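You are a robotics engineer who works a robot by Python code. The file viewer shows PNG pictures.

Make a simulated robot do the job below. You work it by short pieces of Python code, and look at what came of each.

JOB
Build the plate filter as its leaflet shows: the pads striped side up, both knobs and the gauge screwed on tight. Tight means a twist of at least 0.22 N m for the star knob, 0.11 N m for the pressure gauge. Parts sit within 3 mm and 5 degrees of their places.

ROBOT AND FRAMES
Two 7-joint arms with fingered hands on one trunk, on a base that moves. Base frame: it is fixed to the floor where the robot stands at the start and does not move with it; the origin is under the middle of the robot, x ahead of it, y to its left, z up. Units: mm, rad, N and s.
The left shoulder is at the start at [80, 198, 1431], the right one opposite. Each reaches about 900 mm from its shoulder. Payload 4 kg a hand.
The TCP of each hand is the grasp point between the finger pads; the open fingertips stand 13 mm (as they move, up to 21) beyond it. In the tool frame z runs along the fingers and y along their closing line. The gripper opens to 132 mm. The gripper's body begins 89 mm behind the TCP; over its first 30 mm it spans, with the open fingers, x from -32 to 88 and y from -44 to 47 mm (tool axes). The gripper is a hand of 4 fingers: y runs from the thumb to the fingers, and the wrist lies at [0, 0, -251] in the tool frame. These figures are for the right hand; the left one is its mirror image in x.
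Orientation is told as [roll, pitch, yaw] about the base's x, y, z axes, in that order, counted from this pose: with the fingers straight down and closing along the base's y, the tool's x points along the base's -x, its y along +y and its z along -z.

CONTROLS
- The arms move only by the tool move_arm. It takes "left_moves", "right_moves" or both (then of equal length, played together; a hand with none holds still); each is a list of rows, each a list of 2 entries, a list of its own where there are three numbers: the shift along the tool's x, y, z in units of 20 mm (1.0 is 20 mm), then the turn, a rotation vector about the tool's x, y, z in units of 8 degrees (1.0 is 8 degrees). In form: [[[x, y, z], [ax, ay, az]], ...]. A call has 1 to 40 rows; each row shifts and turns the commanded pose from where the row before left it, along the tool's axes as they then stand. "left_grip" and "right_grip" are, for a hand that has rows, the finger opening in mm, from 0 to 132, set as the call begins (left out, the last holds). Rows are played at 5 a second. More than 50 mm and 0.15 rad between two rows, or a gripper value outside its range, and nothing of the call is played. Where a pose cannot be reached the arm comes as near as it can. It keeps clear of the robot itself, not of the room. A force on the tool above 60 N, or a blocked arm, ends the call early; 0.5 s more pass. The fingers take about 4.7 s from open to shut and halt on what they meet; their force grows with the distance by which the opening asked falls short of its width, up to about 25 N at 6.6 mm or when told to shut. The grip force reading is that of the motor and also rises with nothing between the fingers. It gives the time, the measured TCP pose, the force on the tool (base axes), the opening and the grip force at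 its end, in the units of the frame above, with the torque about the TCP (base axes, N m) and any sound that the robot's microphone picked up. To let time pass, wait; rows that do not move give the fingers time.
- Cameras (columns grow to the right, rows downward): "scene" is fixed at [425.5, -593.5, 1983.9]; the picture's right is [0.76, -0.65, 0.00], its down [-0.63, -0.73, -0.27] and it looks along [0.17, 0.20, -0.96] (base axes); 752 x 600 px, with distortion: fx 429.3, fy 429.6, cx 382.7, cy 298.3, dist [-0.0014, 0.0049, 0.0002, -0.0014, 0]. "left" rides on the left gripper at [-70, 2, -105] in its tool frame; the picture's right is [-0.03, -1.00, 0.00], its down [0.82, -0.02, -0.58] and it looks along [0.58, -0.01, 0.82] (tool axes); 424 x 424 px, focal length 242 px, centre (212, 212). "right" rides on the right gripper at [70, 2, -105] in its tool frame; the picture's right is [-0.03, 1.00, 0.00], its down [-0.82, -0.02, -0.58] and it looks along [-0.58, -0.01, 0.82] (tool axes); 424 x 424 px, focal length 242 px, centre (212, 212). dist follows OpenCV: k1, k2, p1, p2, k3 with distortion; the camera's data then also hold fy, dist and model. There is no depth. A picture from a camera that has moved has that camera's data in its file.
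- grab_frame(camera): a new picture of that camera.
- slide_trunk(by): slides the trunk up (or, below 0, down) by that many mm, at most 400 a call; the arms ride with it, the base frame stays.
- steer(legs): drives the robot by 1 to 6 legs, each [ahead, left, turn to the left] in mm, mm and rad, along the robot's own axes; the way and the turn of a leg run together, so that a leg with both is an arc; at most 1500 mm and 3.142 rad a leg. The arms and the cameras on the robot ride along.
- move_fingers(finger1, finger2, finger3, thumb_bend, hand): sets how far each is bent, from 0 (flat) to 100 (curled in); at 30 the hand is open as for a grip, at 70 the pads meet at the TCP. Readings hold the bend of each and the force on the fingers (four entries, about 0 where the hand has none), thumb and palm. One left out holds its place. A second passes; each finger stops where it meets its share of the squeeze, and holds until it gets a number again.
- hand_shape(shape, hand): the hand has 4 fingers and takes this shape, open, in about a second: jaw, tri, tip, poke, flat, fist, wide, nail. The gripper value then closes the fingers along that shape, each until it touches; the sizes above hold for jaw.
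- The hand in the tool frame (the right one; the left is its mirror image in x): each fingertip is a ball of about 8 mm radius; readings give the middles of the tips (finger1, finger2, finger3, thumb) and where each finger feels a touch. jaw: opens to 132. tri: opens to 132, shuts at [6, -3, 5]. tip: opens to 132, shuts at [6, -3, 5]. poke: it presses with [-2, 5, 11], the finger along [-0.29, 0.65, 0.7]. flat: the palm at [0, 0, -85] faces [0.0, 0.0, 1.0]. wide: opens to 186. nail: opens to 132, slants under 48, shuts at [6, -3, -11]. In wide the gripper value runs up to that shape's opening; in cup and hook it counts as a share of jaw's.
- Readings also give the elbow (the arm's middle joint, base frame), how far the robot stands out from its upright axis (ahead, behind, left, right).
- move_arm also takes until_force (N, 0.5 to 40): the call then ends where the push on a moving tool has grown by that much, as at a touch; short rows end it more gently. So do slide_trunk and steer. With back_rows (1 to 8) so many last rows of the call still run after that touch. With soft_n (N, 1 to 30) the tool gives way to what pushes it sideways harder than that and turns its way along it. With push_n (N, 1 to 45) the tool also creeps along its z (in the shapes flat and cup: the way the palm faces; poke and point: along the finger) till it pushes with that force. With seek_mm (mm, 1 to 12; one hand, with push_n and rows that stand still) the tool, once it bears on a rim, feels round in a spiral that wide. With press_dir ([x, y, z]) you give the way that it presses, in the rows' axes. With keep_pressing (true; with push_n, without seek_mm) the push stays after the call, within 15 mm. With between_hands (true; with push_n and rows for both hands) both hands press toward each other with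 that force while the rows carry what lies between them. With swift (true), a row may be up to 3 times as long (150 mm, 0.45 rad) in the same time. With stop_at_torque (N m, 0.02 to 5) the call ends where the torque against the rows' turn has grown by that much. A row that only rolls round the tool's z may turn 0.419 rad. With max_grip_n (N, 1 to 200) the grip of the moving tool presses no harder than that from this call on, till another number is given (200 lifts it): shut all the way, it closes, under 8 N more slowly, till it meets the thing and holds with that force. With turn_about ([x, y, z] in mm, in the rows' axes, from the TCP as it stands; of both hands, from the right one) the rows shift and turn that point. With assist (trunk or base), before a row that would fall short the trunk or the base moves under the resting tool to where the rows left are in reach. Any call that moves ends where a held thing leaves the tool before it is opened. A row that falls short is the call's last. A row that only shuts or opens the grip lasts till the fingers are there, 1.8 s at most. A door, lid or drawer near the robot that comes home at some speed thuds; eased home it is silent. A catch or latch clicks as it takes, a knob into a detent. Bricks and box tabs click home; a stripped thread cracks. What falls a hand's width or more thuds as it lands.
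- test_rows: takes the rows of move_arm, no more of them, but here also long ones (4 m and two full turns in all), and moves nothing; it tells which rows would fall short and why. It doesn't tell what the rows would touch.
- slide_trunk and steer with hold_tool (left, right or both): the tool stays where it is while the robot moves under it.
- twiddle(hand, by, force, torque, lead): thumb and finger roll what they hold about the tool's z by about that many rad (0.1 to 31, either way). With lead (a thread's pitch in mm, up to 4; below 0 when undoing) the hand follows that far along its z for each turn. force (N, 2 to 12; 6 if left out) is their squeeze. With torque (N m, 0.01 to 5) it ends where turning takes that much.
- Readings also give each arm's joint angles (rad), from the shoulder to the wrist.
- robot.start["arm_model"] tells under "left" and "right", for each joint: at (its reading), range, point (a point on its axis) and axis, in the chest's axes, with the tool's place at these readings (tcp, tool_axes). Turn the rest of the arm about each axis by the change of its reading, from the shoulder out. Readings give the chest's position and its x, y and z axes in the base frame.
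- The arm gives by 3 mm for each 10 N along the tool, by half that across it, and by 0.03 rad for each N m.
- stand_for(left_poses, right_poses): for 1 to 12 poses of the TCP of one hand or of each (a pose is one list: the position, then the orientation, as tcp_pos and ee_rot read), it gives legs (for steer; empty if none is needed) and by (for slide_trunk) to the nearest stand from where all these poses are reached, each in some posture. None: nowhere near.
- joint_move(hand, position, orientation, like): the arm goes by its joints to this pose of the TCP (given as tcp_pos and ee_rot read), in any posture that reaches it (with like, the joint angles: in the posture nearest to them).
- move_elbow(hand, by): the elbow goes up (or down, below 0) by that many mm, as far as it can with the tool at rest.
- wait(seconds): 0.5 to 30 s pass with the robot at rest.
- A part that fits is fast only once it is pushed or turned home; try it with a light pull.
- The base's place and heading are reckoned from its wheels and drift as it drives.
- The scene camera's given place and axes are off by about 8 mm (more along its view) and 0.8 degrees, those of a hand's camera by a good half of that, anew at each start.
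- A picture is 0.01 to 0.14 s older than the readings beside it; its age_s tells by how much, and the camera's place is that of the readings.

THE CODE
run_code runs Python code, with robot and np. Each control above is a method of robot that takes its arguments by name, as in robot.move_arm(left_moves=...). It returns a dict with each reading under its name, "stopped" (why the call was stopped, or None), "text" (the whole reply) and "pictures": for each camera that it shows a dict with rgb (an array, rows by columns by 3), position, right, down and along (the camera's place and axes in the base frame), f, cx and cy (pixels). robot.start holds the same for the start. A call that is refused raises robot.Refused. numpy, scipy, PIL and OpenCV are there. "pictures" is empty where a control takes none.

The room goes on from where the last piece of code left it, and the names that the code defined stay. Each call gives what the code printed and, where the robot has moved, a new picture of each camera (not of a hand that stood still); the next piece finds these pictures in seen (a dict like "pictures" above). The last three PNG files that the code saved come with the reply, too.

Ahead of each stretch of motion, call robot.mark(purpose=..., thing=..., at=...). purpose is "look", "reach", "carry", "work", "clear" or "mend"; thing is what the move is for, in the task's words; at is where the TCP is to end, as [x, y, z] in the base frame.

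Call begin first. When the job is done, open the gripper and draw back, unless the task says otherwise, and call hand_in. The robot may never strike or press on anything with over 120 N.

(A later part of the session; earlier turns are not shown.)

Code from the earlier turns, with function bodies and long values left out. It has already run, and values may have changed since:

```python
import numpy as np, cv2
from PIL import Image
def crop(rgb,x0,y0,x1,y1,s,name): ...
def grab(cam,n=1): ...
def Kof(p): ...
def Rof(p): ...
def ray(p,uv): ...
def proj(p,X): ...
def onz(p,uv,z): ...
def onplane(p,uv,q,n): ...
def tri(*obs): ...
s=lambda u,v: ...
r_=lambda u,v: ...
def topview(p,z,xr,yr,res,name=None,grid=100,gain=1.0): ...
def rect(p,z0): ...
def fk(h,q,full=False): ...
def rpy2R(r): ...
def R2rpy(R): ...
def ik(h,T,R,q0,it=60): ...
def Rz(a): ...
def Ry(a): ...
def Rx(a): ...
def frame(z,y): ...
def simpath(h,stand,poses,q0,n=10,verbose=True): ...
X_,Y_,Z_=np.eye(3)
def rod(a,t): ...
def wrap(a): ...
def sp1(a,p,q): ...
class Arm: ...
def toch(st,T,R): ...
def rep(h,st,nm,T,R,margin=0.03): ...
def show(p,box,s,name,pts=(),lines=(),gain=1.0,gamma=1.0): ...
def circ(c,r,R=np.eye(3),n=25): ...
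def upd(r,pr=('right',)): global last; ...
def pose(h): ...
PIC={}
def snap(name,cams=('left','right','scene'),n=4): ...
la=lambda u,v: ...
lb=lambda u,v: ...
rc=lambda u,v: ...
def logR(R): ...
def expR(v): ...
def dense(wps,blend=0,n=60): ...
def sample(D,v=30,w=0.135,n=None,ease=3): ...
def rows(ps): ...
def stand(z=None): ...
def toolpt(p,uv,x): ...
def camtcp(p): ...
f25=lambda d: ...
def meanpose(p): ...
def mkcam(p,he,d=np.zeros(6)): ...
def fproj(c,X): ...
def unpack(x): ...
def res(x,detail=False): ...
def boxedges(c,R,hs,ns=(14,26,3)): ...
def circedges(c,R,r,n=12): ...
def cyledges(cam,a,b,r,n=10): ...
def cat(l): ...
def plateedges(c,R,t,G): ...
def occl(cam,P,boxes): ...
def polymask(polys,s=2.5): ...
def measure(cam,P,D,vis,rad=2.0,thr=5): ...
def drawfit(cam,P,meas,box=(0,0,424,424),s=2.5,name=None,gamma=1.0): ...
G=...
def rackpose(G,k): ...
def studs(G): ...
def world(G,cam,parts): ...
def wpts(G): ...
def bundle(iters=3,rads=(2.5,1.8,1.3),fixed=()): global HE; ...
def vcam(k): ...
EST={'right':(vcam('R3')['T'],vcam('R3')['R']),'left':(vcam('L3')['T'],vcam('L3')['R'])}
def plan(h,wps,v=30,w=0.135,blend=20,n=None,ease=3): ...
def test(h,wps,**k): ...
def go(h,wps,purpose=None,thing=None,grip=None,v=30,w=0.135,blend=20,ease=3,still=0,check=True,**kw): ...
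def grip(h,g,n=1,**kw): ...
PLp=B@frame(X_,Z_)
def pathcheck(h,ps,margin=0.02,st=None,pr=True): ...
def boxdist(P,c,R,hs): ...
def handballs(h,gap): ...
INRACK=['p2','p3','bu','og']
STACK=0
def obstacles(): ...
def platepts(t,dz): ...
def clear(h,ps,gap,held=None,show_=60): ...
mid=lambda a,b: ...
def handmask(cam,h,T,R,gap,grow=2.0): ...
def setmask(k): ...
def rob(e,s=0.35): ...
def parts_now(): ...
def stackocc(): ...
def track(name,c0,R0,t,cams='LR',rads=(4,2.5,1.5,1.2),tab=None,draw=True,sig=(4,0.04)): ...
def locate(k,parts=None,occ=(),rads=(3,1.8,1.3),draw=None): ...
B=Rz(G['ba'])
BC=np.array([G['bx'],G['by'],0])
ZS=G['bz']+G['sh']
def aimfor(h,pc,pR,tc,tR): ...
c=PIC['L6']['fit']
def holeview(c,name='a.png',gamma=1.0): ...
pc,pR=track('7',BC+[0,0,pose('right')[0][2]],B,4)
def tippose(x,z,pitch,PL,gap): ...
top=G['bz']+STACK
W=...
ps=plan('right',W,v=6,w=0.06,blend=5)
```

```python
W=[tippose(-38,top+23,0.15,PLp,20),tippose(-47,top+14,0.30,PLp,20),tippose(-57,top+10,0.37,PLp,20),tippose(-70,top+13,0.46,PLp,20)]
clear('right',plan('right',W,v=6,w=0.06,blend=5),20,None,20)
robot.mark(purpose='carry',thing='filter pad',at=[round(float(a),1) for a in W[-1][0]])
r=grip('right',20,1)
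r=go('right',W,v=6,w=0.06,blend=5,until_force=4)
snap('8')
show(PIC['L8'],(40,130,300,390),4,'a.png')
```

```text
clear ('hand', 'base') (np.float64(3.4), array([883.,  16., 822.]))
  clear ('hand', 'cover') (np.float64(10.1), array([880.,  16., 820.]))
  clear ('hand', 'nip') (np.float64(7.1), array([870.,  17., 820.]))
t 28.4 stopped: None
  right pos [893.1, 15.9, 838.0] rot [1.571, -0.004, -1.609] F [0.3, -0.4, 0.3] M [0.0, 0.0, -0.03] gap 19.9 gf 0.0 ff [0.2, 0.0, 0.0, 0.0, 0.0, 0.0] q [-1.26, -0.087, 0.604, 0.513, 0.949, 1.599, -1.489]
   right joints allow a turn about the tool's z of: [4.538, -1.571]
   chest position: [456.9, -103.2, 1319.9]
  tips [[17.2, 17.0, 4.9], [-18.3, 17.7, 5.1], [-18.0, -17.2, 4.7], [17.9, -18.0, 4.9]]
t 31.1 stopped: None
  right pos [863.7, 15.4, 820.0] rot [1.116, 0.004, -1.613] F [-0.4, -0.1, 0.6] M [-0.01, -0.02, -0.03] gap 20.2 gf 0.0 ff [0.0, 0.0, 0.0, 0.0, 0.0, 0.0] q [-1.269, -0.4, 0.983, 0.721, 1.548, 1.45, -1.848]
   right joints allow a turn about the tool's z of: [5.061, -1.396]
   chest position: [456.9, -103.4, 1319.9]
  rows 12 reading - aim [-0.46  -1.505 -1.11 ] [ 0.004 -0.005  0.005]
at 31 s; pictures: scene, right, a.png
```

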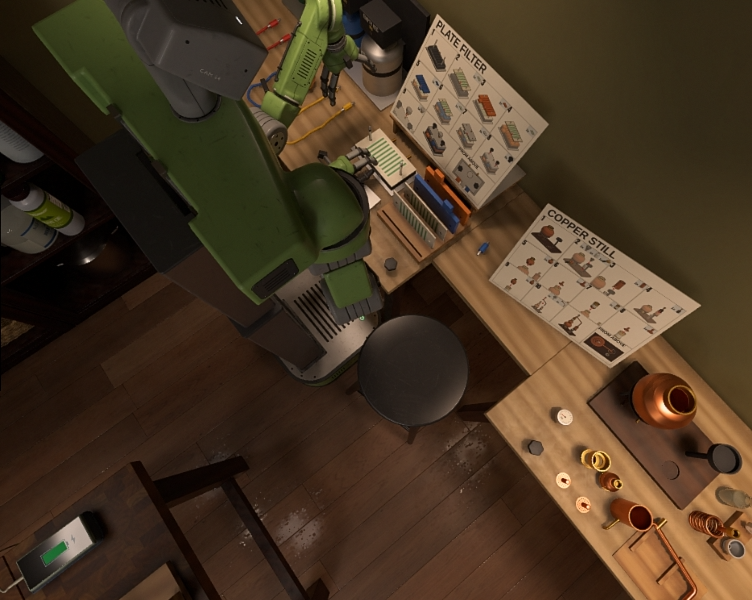

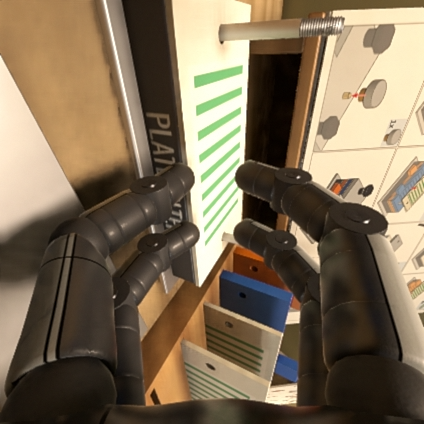

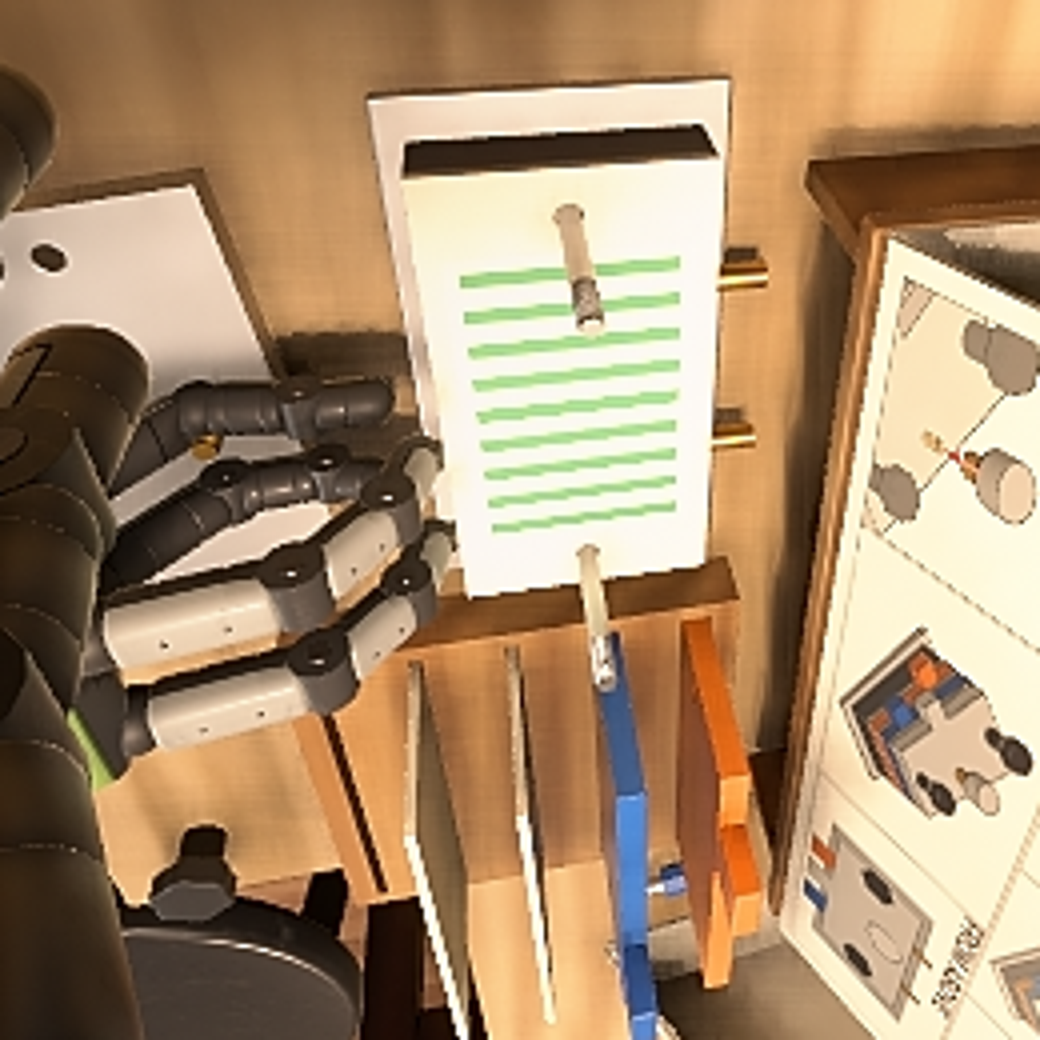

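```python
_=track('8',BC+[0,0,G['bz']+2],B,4,draw=False,rads=(2.5,1.5,1.2)); STACK=4
EST['right']=(PIC['R8']['fit']['T'],PIC['R8']['fit']['R'])
c=vcam('R2')
for k,uvs in (('bu',[(156,161),(182,269),(186,157),(213,253)]),('og',[(135,425),(160,494),(167,397),(190,459)])):
    pc_,pR_,t=rackpose(G,k)
    print(k,[(B.T@(onplane(c,np.array(uv)/2.5,pc_-B[:,0]*5,B[:,0])-pc_)).round(1) for uv in uvs])
print('tab of cover',[(Rz(G['ca']).T@(onz(vcam('L1'),lb(*uv),z)-[G['cx'],G['cy'],G['cz']])).round(1) for z in (774,771) for uv in [(557,853),(566,929),(650,927),(641,852)]])
show(PIC['L2'],(20,185,80,230),14,'a.png');show(PIC['R2'],(255,212,295,242),14,'b.png')
```

```text
L8 d [ 0.501 -0.472  0.079 -0.     0.001  0.001] world 522 0.2 plate 108 0.32 tcp [932.6 175.6 975.4]
  R8 d [ 0.856  0.724  0.723 -0.001 -0.001  0.002] world 245 0.2 plate 86 0.26 tcp [863.8  16.3 820.1]
  plate centre off [  0.15  -0.48 792.06] rot [-0.002 -0.009  0.001]
   hole bottom - stud top [  0.08  -0.49 -68.73]
   hole bottom - stud top [  0.26  -0.48 -68.43]
bu [array([ -5. , -61.1,  70.7]), array([ -5. , -29.3,  77.6]), array([ -5. , -60.9,  49.5]), array([ -5. , -29.6,  51.9])]
og [array([-5. , 29.2, 75.7]), array([-5. , 60. , 79.3]), array([-5. , 28.5, 48.4]), array([-5. , 58.8, 50. ])]
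tab of cover [array([-50. ,  13.3,  -0. ]), array([-78.8,  13.6,  -0. ]), array([-78.8, -15.6,  -0. ]), array([-50.3, -14.8,  -0. ]), array([-51.4,  13.8,  -3. ]), array([-80.5,  14.2,  -3. ]), array([-80.4, -15.3,  -3. ]), array([-51.8, -14.4,  -3. ])]
at 31 s; pictures: a.png, b.png
```

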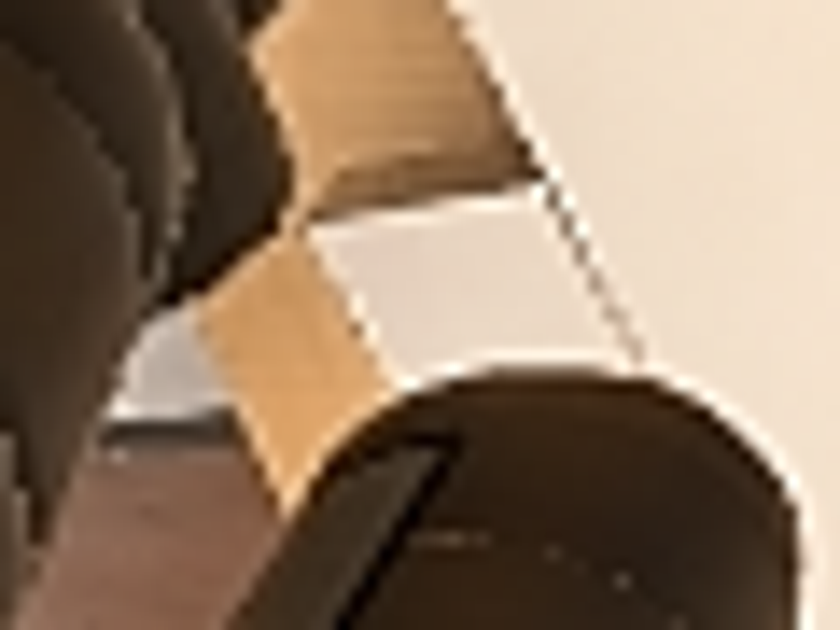

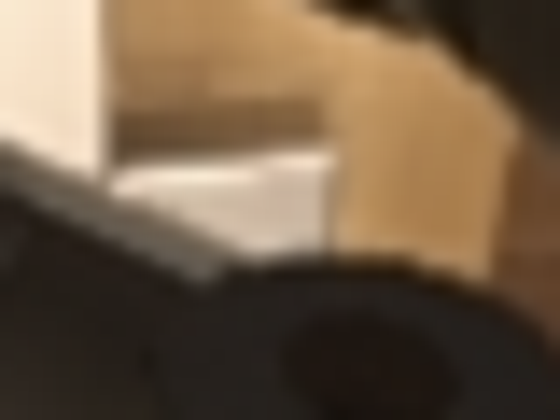

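```python
import inspect
_ob=obstacles
def obstacles():
    o=_ob()
    for k in INRACK:
        c,R,t=rackpose(G,k)
        if k[0]!='p': o[k+'tab']=(c+R@[-63.6,45 if k=='og' else -45,0],R,np.array([14.5,15.5,5.5]))
    for k,y,z in (('og',45,10),('bu',-45,26)):
        if STACK>z: o[k+'tab']=(BC+B@[-63.6,y,G['bz']+z],B,np.array([14.5,15.5,5.5]))
    return o
RP=B@frame(-Z_,-X_); PLp=B@frame(X_,Z_); PLq=B@frame(X_,-Z_)
go_=rackpose(G,'og')[0]*[1,1,0]+B@[0.5,4,0]
W=[((855,5,870),mid(1.0,0.9*np.pi)),((880,-90,935),mid(0.65,0.5*np.pi)),((955,-205,930),mid(0.15,0.08*np.pi)),(go_+[0,0,905],RP),(go_+[0,0,886],RP)]
ps=plan('right',W,blend=20); clear('right',ps,20,None,30); print(len(ps),test('right',W)[:100])
clear('right',[(go_+[0,0,886],RP),(go_+[0,0,856],RP)],20,None,10)
r=go('right',W,'reach','orange plate')
snap('9',('right',)); c=locate('R9',draw='a.png'); print(go_)
```

```text
clear ('hand', 'table') (np.float64(27.9), array([864.,  16., 820.]))
  clear ('hand', 'base') (np.float64(13.4), array([864.,  16., 820.]))
  clear ('hand', 'cover') (np.float64(14.9), array([864.,  16., 820.]))
  clear ('hand', 'nip') (np.float64(7.5), array([864.,  16., 820.]))
  clear ('hand', 'ogtab') (np.float64(4.8), array([ 967., -217.,  902.]))
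  clear ('hand', 'butab') (np.float64(7.4), array([ 969., -219.,  886.]))
  clear ('hand', 'bu') (np.float64(16.0), array([ 969., -219.,  886.]))
  clear ('hand', 'og') (np.float64(10.9), array([ 969., -219.,  886.]))
29 every row is in reach
right fingertips at the last pose, as now bent (base frame): [[950.0, -236.0, 
  clear ('hand', 'butab') (np.float64(4.1), array([ 969., -219.,  859.]))
  clear ('hand', 'ogtab') (np.float64(6.0), array([ 969., -219.,  883.]))
  clear ('hand', 'og') (np.float64(3.2), array([ 969., -219.,  868.]))
  clear ('hand', 'bu') (np.float64(-3.3), array([ 969., -219.,  856.]))
t 37.0 stopped: None
  right pos [969.8, -220.5, 886.7] rot [0.005, 0.007, 1.519] F [0.0, -0.2, 0.5] M [0.0, -0.02, 0.0] gap 20.2 gf 0.0 ff [0.0, 0.0, 0.0, 0.0, 0.1, 0.0] q [-0.192, -0.124, 1.094, 0.878, 2.258, 2.354, -0.635]
   right joints allow a turn about the tool's z of: [4.014, -2.618]
   chest position: [458.1, -103.7, 1323.1]
  rows 28 reading - aim [ 0.8   -1.561  0.7  ] [-0.007  0.005 -0.004]
  R9 d [-0.567 -0.668  0.958 -0.001 -0.001  0.001] 185 0.4 tcp [ 968.5 -220.6  888.2] [0.005 0.007 1.519]
[ 969.    -218.939    0.   ]
at 37 s; pictures: scene, right, a.png
```

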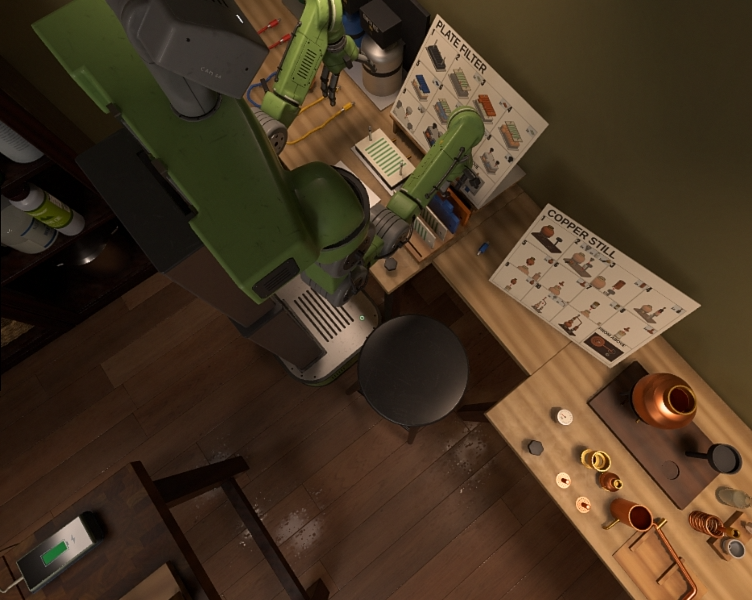

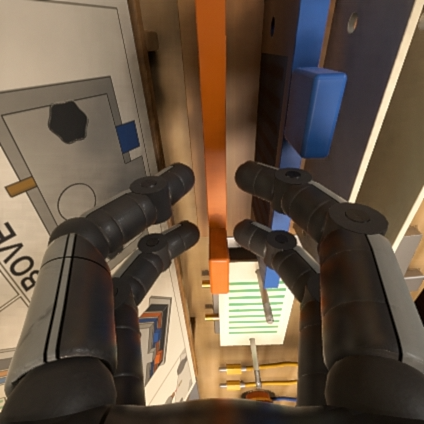

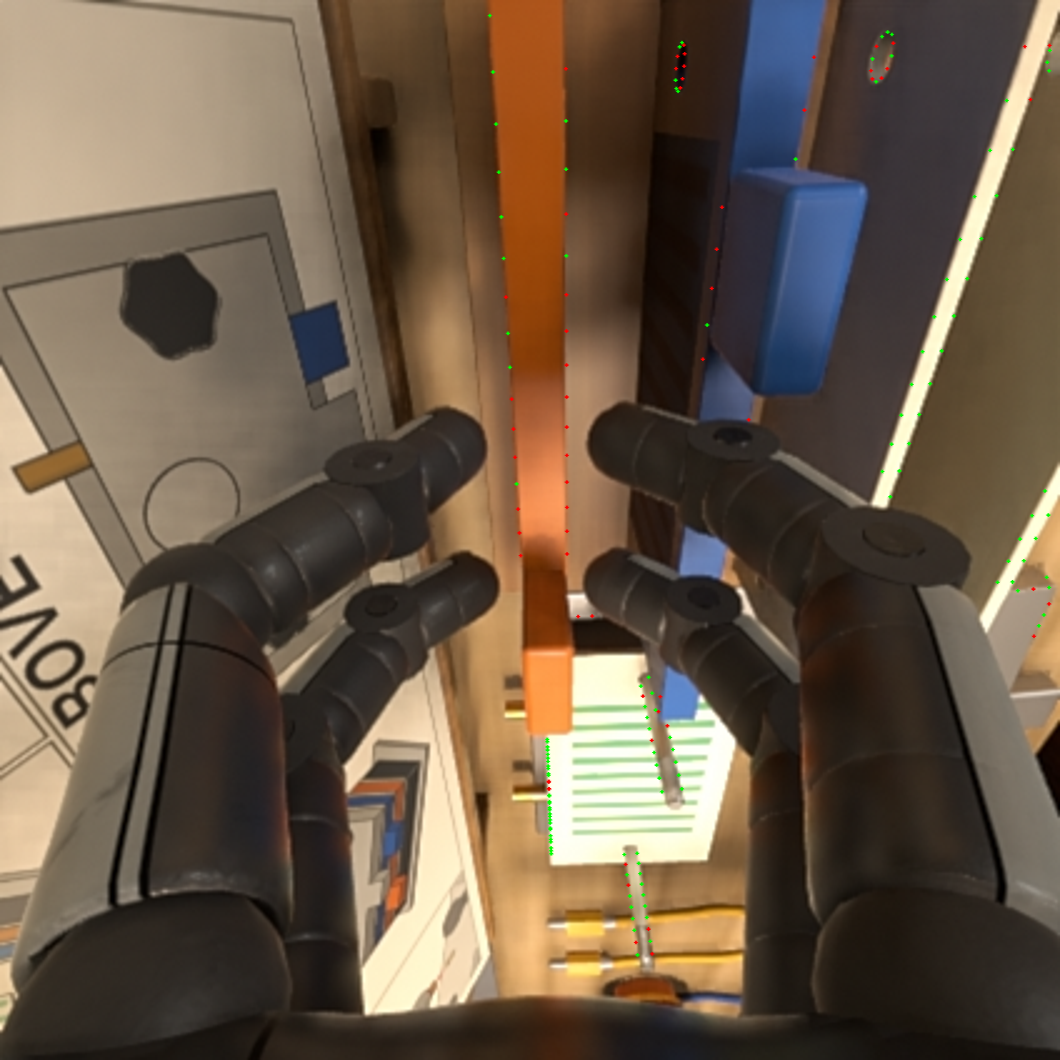

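```python
EST['right']=(c['T'],c['R'])
gp=rackpose(G,'og')[0]*[1,1,0]+B@[1.0,3.5,860.5]
r=go('right',[(gp,RP)],'reach','orange plate',grip=17,v=7,until_force=3)
if r['stopped'] is None: r=grip('right',0,2)
snap('10',('left','right')); c=locate('R10')
show(PIC['L10'],(120,280,320,424),5,'a.png',gamma=0.7)
```

```text
t 38.8 stopped: None
  right pos [970.6, -217.9, 857.9] rot [0.002, 0.002, 1.519] F [0.0, -0.6, -0.1] M [0.02, 0.01, 0.01] gap 15.8 gf 0.0 ff [0.3, 0.0, 0.0, 0.0, 0.1, 0.0] q [-0.192, -0.105, 0.995, 0.902, 2.334, 2.25, -0.564]
   right joints allow a turn about the tool's z of: [3.84, -2.618]
   chest position: [458.4, -103.7, 1323.1]
  rows 7 reading - aim [ 1.124  1.562 -2.6  ] [-0.002  0.002 -0.004]
t 40.6 stopped: None
  right pos [970.5, -218.4, 858.1] rot [0.002, 0.002, 1.52] F [-1.4, 1.3, 0.8] M [0.02, 0.04, 0.02] gap 6.6 gf 25.1 ff [23.4, 23.3, 21.6, 0.0, 24.4, 0.1] q [-0.192, -0.105, 0.997, 0.902, 2.334, 2.25, -0.567]
   right joints allow a turn about the tool's z of: [3.84, -2.618]
   chest position: [458.4, -103.7, 1323.1]
  tips [[17.7, 11.4, 5.4], [-17.7, 11.9, 4.8], [-18.1, -9.0, 5.3], [18.2, -8.7, 5.1]]
  R10 d [-0.472 -1.153  0.423 -0.    -0.001  0.001] 97 0.36 tcp [ 969.3 -219.2  858.8] [ 0.001 -0.     1.521]
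at 41 s; pictures: scene, right, a.png
```

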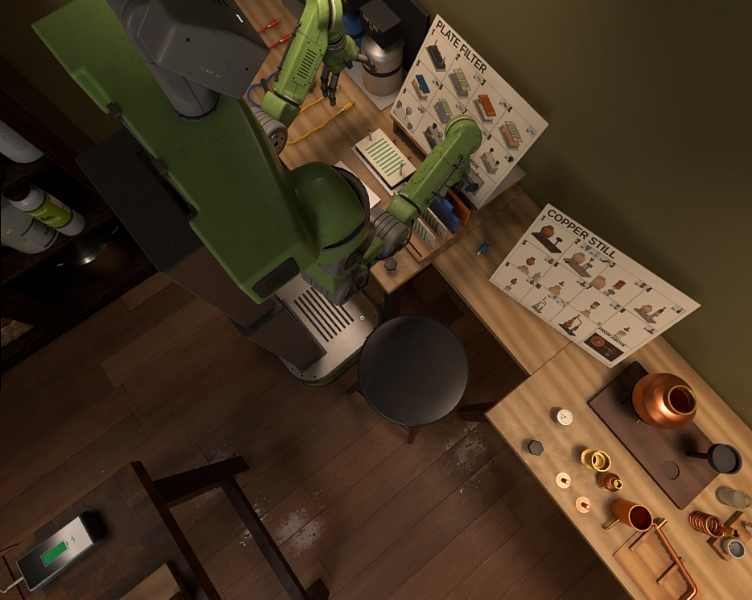

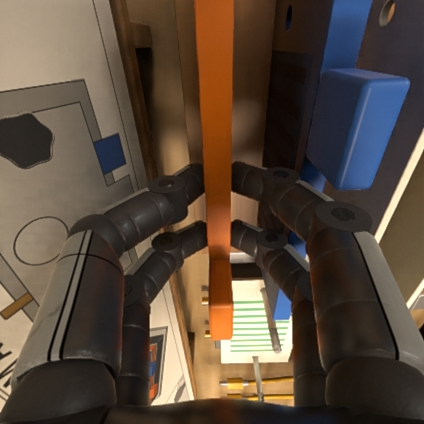

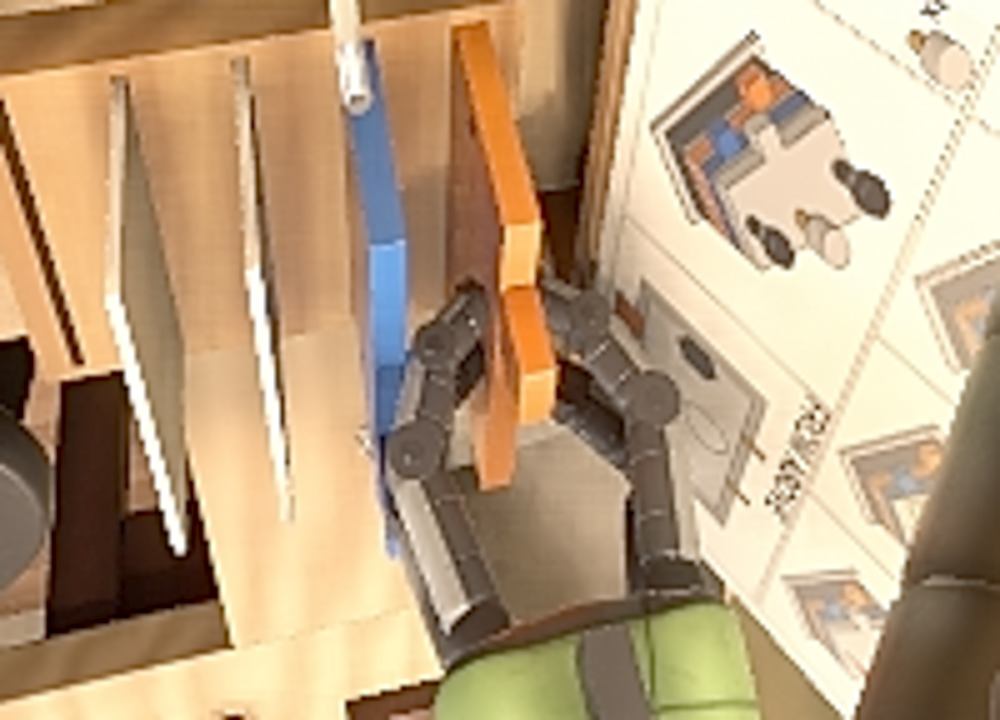

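```python
EST['right']=(c['T'],c['R']); T0=c['T'].copy()
inh=c['R'].T@(rackpose(G,'og')[0]-c['T']); print(inh)
HOV=BC+[0,0,882]-PLq@inh
W=[(T0+[0,0,45],RP),((955,-200,950),mid(0.3,0)),((915,-110,955),mid(0.95,0)),((890,5,912),mid(1.5,0)),(HOV,PLq)]
ps=plan('right',W,blend=15,v=24,w=0.11,ease=4); hp=platepts(12,inh[2]); hp[:,0]+=inh[0]; clear('right',ps[4:],12,hp,40); print(len(ps),robot.test_rows(right_moves=rows(ps))['text'][:200]); pathcheck('right',ps)
```

```text
[ 3.759  0.705 42.544]
  clear ('hand', 'bu') (np.float64(35.7), array([ 967., -216.,  910.]))
  clear ('hand', 'butab') (np.float64(20.3), array([ 967., -216.,  910.]))
  clear ('hand', 'og') (np.float64(31.2), array([ 967., -216.,  910.]))
  clear ('hand', 'ogtab') (np.float64(6.1), array([ 967., -216.,  910.]))
  clear ('held', 'rack') (np.float64(28.3), array([ 967., -216.,  910.]))
  clear ('held', 'bu') (np.float64(30.2), array([ 967., -216.,  910.]))
  clear ('held', 'butab') (np.float64(28.1), array([ 962., -210.,  927.]))
  clear ('held', 'og') (np.float64(-6.1), array([ 961., -209.,  929.]))
  clear ('held', 'ogtab') (np.float64(-5.3), array([ 951., -191.,  950.]))
  clear ('held', 'studL') (np.float64(18.9), array([888.,  20., 883.]))
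  clear ('held', 'studR') (np.float64(18.9), array([888.,  20., 883.]))
22 every row is in reach
right fingertips at the last pose, as now bent (base frame): [[893.0, 2.0, 871.0], [894.0, 38.0, 871.0], [894.0, 38.0, 892.0], [893.0, 2.0, 892.0]]
   [ 969. -219.  859.] [-0.19 -0.11  0.99  0.91  2.33  2.25 -0.57] jump 0.01 38
   [ 969. -219.  863.] [-0.19 -0.12  1.03  0.88  2.33  2.25 -0.57] jump 0.04 42
   [ 969. -219.  873.] [-0.19 -0.12  1.04  0.9   2.3   2.29 -0.6 ] jump 0.04 38
   [ 969. -219.  888.] [-0.19 -0.13  1.1   0.88  2.27  2.34 -0.63] jump 0.06 36
   [ 967. -216.  910.] [-0.2  -0.2   1.19  0.91  2.25  2.36 -0.64] jump 0.09 30
   [ 962. -210.  927.] [-0.24 -0.31  1.21  1.07  2.25  2.32 -0.58] jump 0.16 30
   [ 957. -202.  943.] [-0.28 -0.38  1.17  1.26  2.23  2.28 -0.53] jump 0.19 34
   [ 951. -191.  950.] [-0.34 -0.42  1.09  1.44  2.23  2.2  -0.44] jump 0.18 34
   [ 945. -176.  951.] [-0.42 -0.43  0.95  1.61  2.22  2.11 -0.33] jump 0.17 36
   [ 938. -162.  952.] [-0.5  -0.45  0.84  1.74  2.2   1.99 -0.2 ] jump 0.13 38
   [ 931. -147.  953.] [-0.6  -0.47  0.76  1.82  2.16  1.86 -0.04] jump 0.15 36
   [ 925. -132.  954.] [-0.7  -0.45  0.62  1.91  2.09  1.76  0.1 ] jump 0.14 38
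   [ 918. -117.  954.] [-0.81 -0.46  0.55  1.93  2.    1.66  0.26] jump 0.16 36
   [913. -99. 951.] [-0.91 -0.45  0.5   1.9   1.88  1.57  0.44] jump 0.18 34
   [908. -77. 943.] [-1.01 -0.38  0.38  1.87  1.75  1.52  0.61] jump 0.17 34
   [903. -56. 935.] [-1.1  -0.37  0.4   1.73  1.6   1.49  0.79] jump 0.18 32
   [899. -35. 927.] [-1.17 -0.33  0.4   1.59  1.45  1.48  0.95] jump 0.16 34
   [894. -13. 919.] [-1.22 -0.26  0.38  1.44  1.29  1.51  1.1 ] jump 0.15 38
   [890.   5. 908.] [-1.26 -0.17  0.33  1.29  1.16  1.54  1.22] jump 0.15 34
   [889.  13. 895.] [-1.27 -0.1   0.28  1.19  1.09  1.57  1.3 ] jump 0.1 32
   [888.  18. 886.] [-1.28 -0.07  0.27  1.12  1.05  1.58  1.36] jump 0.07 30
   [888.  20. 883.] [-1.28 -0.06  0.29  1.07  1.03  1.59  1.38] jump 0.05 28
at 41 s; pictures: scene
```

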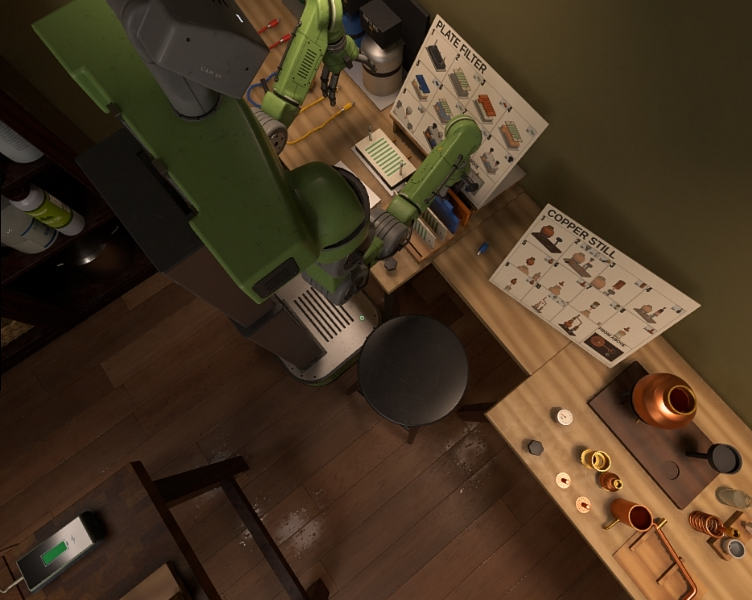

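```python
INRACK.remove('og')
r=go('right',[(T0+[0,0,34],RP)],'carry','orange plate',v=14,ease=2,until_force=12)
assert r['stopped'] is None and r['right_wrist_force'][2]>-2.2
r=go('right',W,'carry','orange plate',blend=15,v=24,w=0.11,ease=4)
snap('11',('left','right'))
pc,pR=track('11',BC+[0,0,881],B,12.2,tab=45,rads=(6,4,2.5,1.5,1.2),sig=(4,0.1))
```

```text
t 42.5 stopped: None
  right pos [970.0, -218.4, 893.1] rot [-0.002, -0.004, 1.525] F [0.1, -0.6, -1.2] M [0.0, 0.0, 0.0] gap 6.6 gf 25.0 ff [23.7, 22.9, 22.3, 0.1, 24.4, 0.1] q [-0.19, -0.134, 1.105, 0.894, 2.258, 2.367, -0.649]
   right joints allow a turn about the tool's z of: [4.014, -2.443]
   chest position: [458.4, -103.7, 1323.1]
  rows 5 reading - aim [0.74  0.801 0.333] [ 0.004 -0.002  0.002]
t 47.1 stopped: None
  right pos [887.2, 20.2, 883.7] rot [-1.568, -0.001, 1.528] F [0.8, -0.1, -1.6] M [0.04, 0.02, 0.0] gap 6.6 gf 25.6 ff [24.1, 23.3, 22.3, 0.0, 23.6, 0.0] q [-1.279, -0.091, 0.347, 1.045, 1.037, 1.587, 1.377]
   right joints allow a turn about the tool's z of: [1.571, -4.538]
   chest position: [456.9, -104.3, 1321.2]
  rows 20 reading - aim [-1.056  0.675  0.995] [0.001 0.003 0.005]
  L11 d [ 0.188  0.287  0.674 -0.     0.    -0.   ] world 329 0.18 plate 102 0.13 tcp [932.6 175.8 975.1]
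  R11 d [ 0.184 -1.953  0.256  0.    -0.    -0.   ] world 24 0.19 plate 15 0.25 tcp [886.6  19.1 883.6]
  plate centre off [ -2.66   0.37 882.58] rot [0.009 0.015 0.005]
   hole bottom - stud top [-3.11  0.42 18.54]
   hole bottom - stud top [-2.39  0.42 17.14]
at 47 s; pictures: scene, right, a.png, b.png
```

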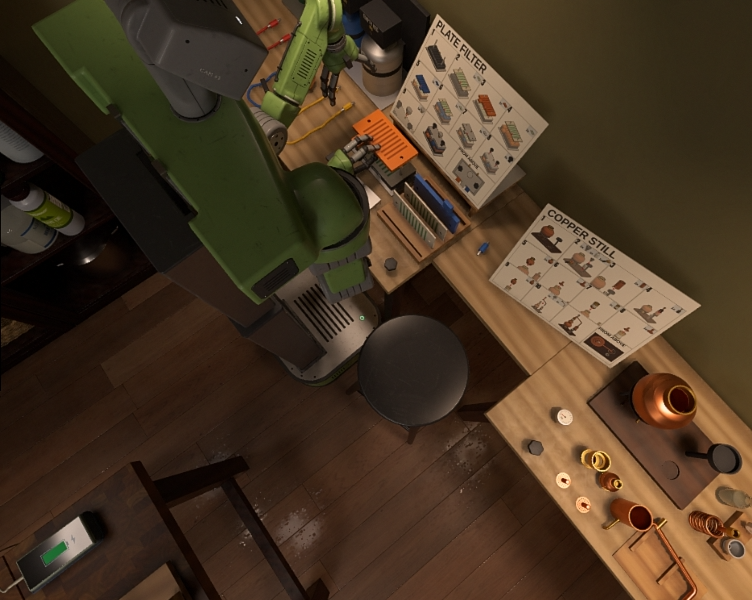

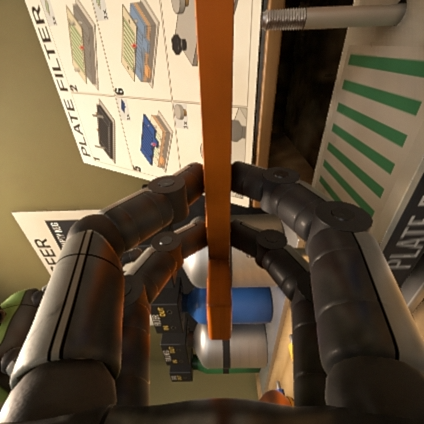

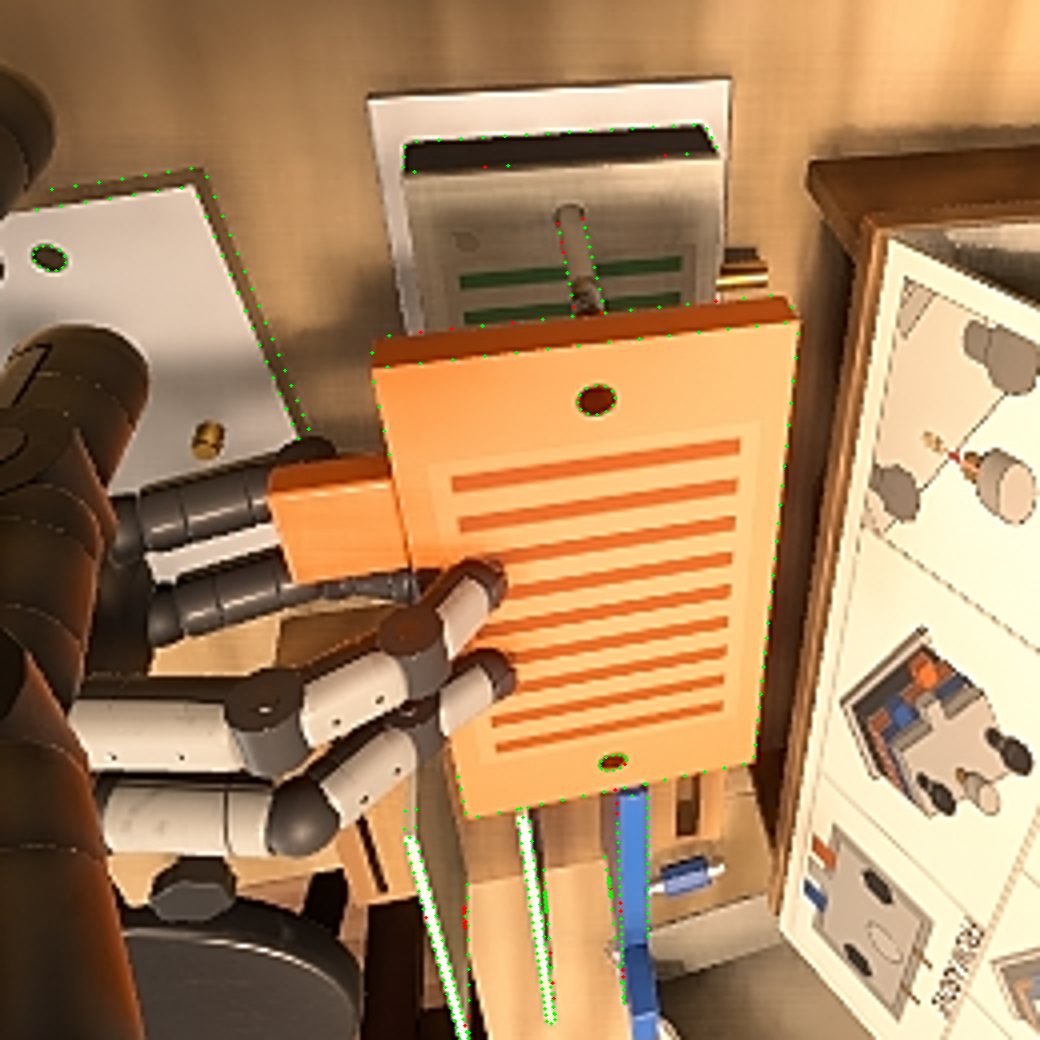

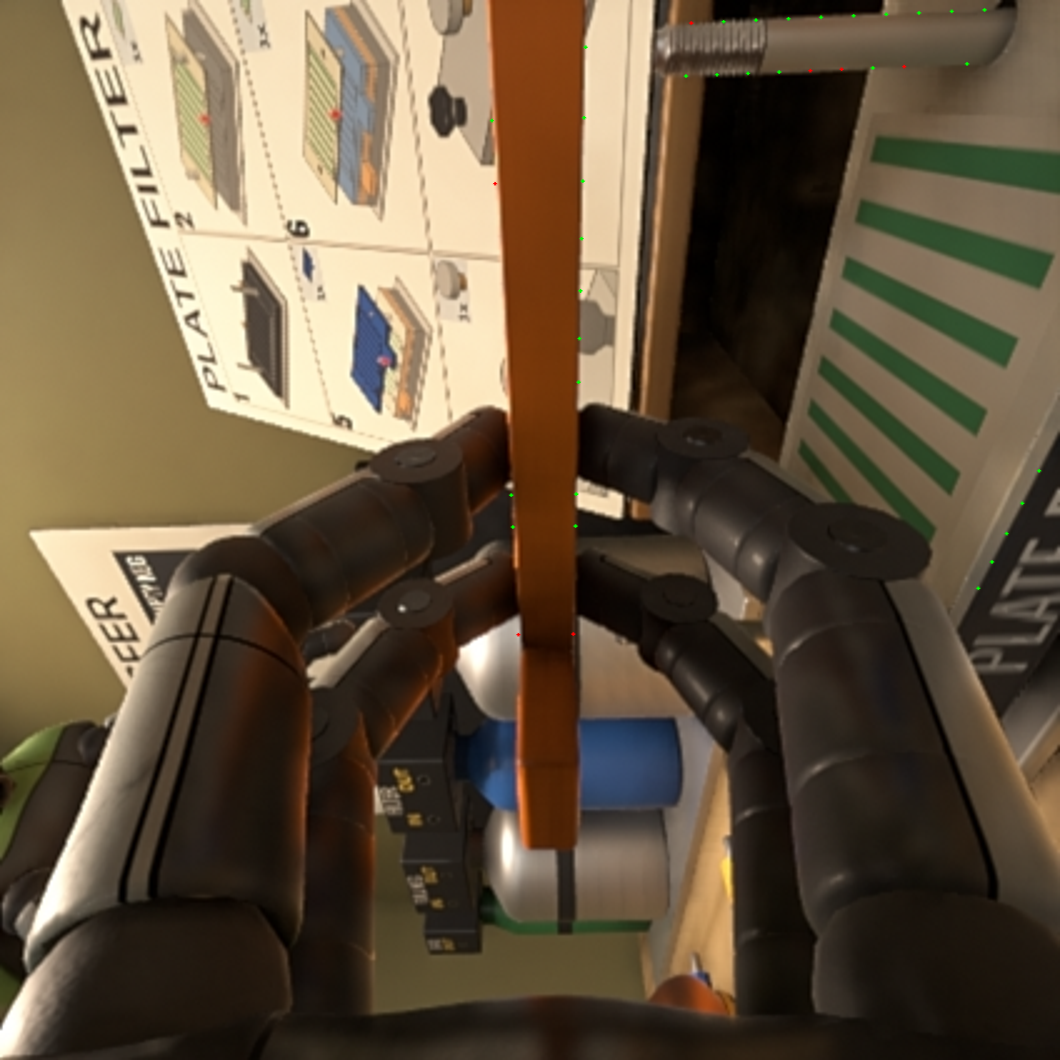

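```python
EST['right']=(PIC['R11']['fit']['T'],PIC['R11']['fit']['R'])
tR=B@Ry(0.005)
r=go('right',[aimfor('right',pc,pR,BC+[0,0,ZS+6+2.5],tR)],'carry','orange plate',v=6,ease=2,until_force=3)
snap('12',('left','right'))
pc,pR=track('12',BC+[0,0,ZS+8.5],tR,12.2,tab=45,draw=False)
```

```text
t 48.5 stopped: None
  right pos [890.9, 19.8, 866.9] rot [-1.581, 0.006, 1.519] F [1.0, -0.2, -1.6] M [0.0, 0.04, 0.01] gap 6.2 gf 25.4 ff [24.1, 23.2, 22.4, 0.0, 23.3, 0.0] q [-1.272, -0.028, 0.297, 0.965, 1.002, 1.6, 1.44]
   right joints allow a turn about the tool's z of: [1.571, -4.712]
   chest position: [457.0, -104.1, 1321.2]
  rows 5 reading - aim [ 1.656  0.952 -0.826] [ 0.002 -0.004 -0.005]
  L12 d [ 0.088  0.271  0.384 -0.     0.     0.   ] world 342 0.19 plate 103 0.11 tcp [932.5 175.9 974.8]
  R12 d [-0.323 -1.284 -0.339 -0.     0.    -0.   ] world 25 0.11 plate 17 0.12 tcp [890.   19.2 866.8]
  plate centre off [  0.58   0.06 866.24] rot [-0.001  0.007 -0.002]
   hole bottom - stud top [0.73 0.05 1.46]
   hole bottom - stud top [0.35 0.05 1.55]
at 49 s; pictures: scene, right
```

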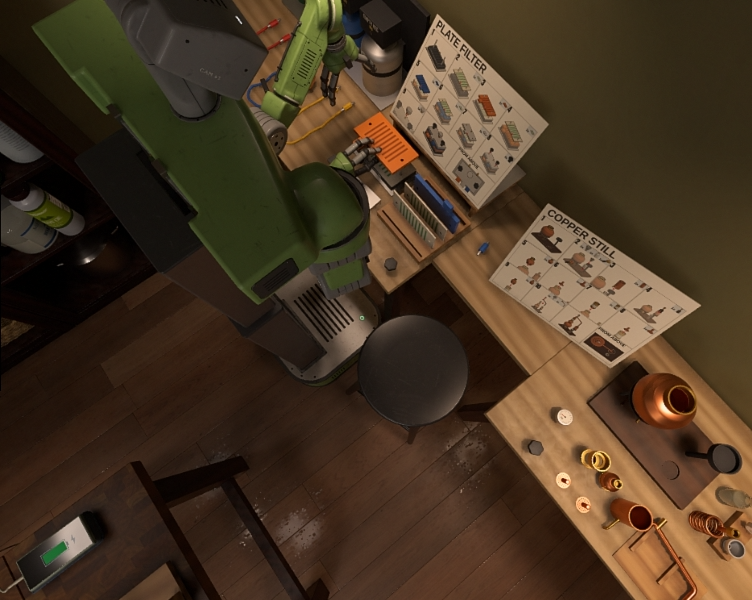

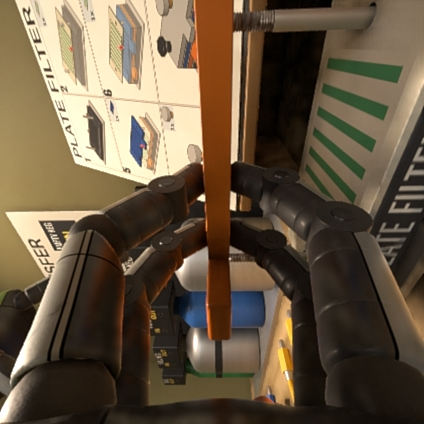

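```python
EST['right']=(PIC['R12']['fit']['T'],PIC['R12']['fit']['R'])
r=go('right',[aimfor('right',pc,pR,BC+[0.1,0,ZS+7],pR),aimfor('right',pc,pR,BC+[0.1,0,837],pR)],'carry','orange plate',v=3,ease=4,blend=0,until_force=3)
snap('13',('left','right'))
pc,pR=track('13',BC+[0,0,pose('right')[0][2]],B,12.2,tab=45,draw=False)
EST['right']=(PIC['R13']['fit']['T'],PIC['R13']['fit']['R'])
def tippose(x,z,pitch,PL,gap,y=0):
    R=B@Ry(pitch)@B.T@PL; sg=-np.sign(PL[2,1]); return (BC+B@[x,y,z]-R@[0,sg*(gap/2+8),5],R)
top=G['bz']+STACK
W=[tippose(-39,top+21,0.14,PLq,24,3.5),tippose(-47,top+14,0.27,PLq,24,1),tippose(-57,top+10,0.33,PLq,24,0),tippose(-70,top+12,0.42,PLq,24,0)]
clear('right',plan('right',W,v=6,w=0.06,blend=5),24,None,20)
```

```text
t 52.3 stopped: None
  right pos [890.8, 21.6, 837.2] rot [-1.58, 0.006, 1.52] F [-0.9, 2.0, -1.2] M [-0.01, 0.07, 0.04] gap 6.2 gf 25.1 ff [23.7, 23.5, 22.9, 0.0, 23.3, 0.0] q [-1.272, 0.061, 0.215, 0.845, 0.97, 1.614, 1.55]
   right joints allow a turn about the tool's z of: [1.396, -4.712]
   chest position: [458.1, -103.3, 1320.1]
  rows 14 reading - aim [ 1.255  2.452 -0.368] [0.001 0.    0.001]
  L13 d [ 0.093  0.285  0.553 -0.     0.     0.   ] world 396 0.2 plate 103 0.17 tcp [932.4 176.3 974.9]
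  R13 d [ 0.114  0.746  0.006 -0.    -0.     0.   ] world 16 0.14 plate 17 0.19 tcp [889.9  21.5 837.9]
  plate centre off [  0.03   0.26 837.15] rot [0.001 0.008 0.003]
   hole bottom - stud top [ -0.27   0.26 -27.54]
   hole bottom - stud top [  0.23   0.26 -27.64]
  clear ('hand', 'base') (np.float64(1.9), array([890.,  22., 838.]))
  clear ('hand', 'cover') (np.float64(11.8), array([890.,  22., 838.]))
  clear ('hand', 'nip') (np.float64(6.5), array([890.,  22., 838.]))
at 52 s; pictures: scene, right
```

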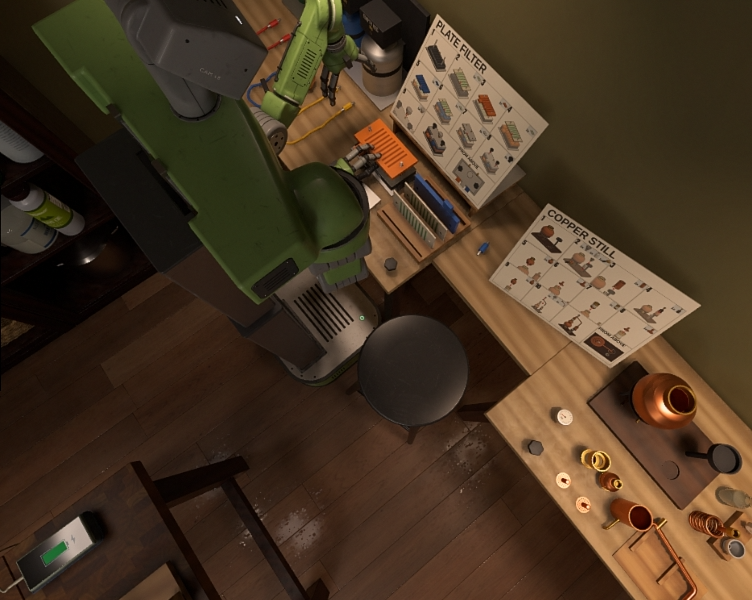

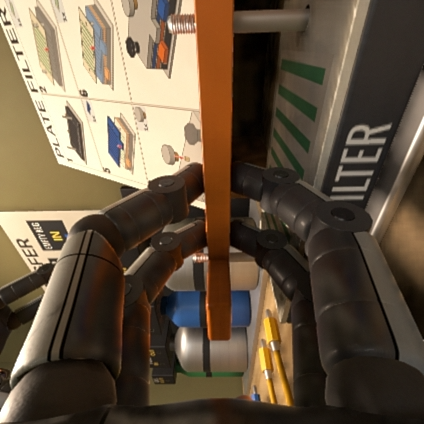

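```python
W=[tippose(-39,top+21,0.14,PLq,22,2),tippose(-47,top+14,0.27,PLq,22,-1),tippose(-57,top+10,0.33,PLq,22,-2),tippose(-70,top+12,0.42,PLq,22,-3)]
robot.mark(purpose='carry',thing='orange plate',at=[round(float(a),1) for a in W[-1][0]])
r=grip('right',22,1)
r=go('right',W,v=6,w=0.06,blend=5,until_force=4)
snap('14',('left','right'))
pc,pR=track('14',BC+[0,0,G['bz']+10],B,12.2,tab=45,rads=(2.5,1.5,1.2))
```

```text
t 53.8 stopped: None
  right pos [890.4, 19.9, 839.2] rot [-1.58, 0.006, 1.518] F [0.0, -0.5, 4.5] M [0.0, 0.06, 0.0] gap 23.9 gf 0.1 ff [2.3, 3.3, 0.0, 0.0, 0.0, 0.0] q [-1.271, 0.058, 0.216, 0.848, 0.97, 1.614, 1.546]
   right joints allow a turn about the tool's z of: [1.396, -4.712]
   chest position: [456.6, -104.1, 1321.8]
  tips [[17.7, 21.0, 4.6], [-18.4, 19.5, 5.3], [-18.1, -18.9, 4.3], [18.8, -19.2, 4.8]]
t 56.4 stopped: None
  right pos [864.1, 13.3, 827.7] rot [-1.157, 0.001, 1.524] F [-0.5, 0.1, 0.6] M [-0.02, 0.03, 0.01] gap 22.1 gf 0.1 ff [0.0, 0.1, 0.0, 0.0, 0.0, 0.0] q [-1.276, -0.216, 0.471, 1.187, 1.515, 1.538, 1.141]
   right joints allow a turn about the tool's z of: [1.92, -4.538]
   chest position: [457.1, -104.0, 1321.7]
  rows 11 reading - aim [ 0.411 -0.625  2.552] [-0.001 -0.006  0.001]
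  L14 d [ 0.193  0.343  0.393 -0.     0.001  0.001] world 432 0.2 plate 106 0.23 tcp [932.8 175.8 974.8]
  R14 d [ 0.397 -0.674 -1.677 -0.     0.    -0.   ] world 34 0.22 plate 86 0.12 tcp [864.4  11.9 826. ]
  plate centre off [ -0.17  -0.04 800.1 ] rot [ 0.002 -0.006  0.   ]
   hole bottom - stud top [ -0.16  -0.03 -64.48]
   hole bottom - stud top [ -0.1   -0.03 -64.8 ]
at 56 s; pictures: scene, right, a.png, b.png
```

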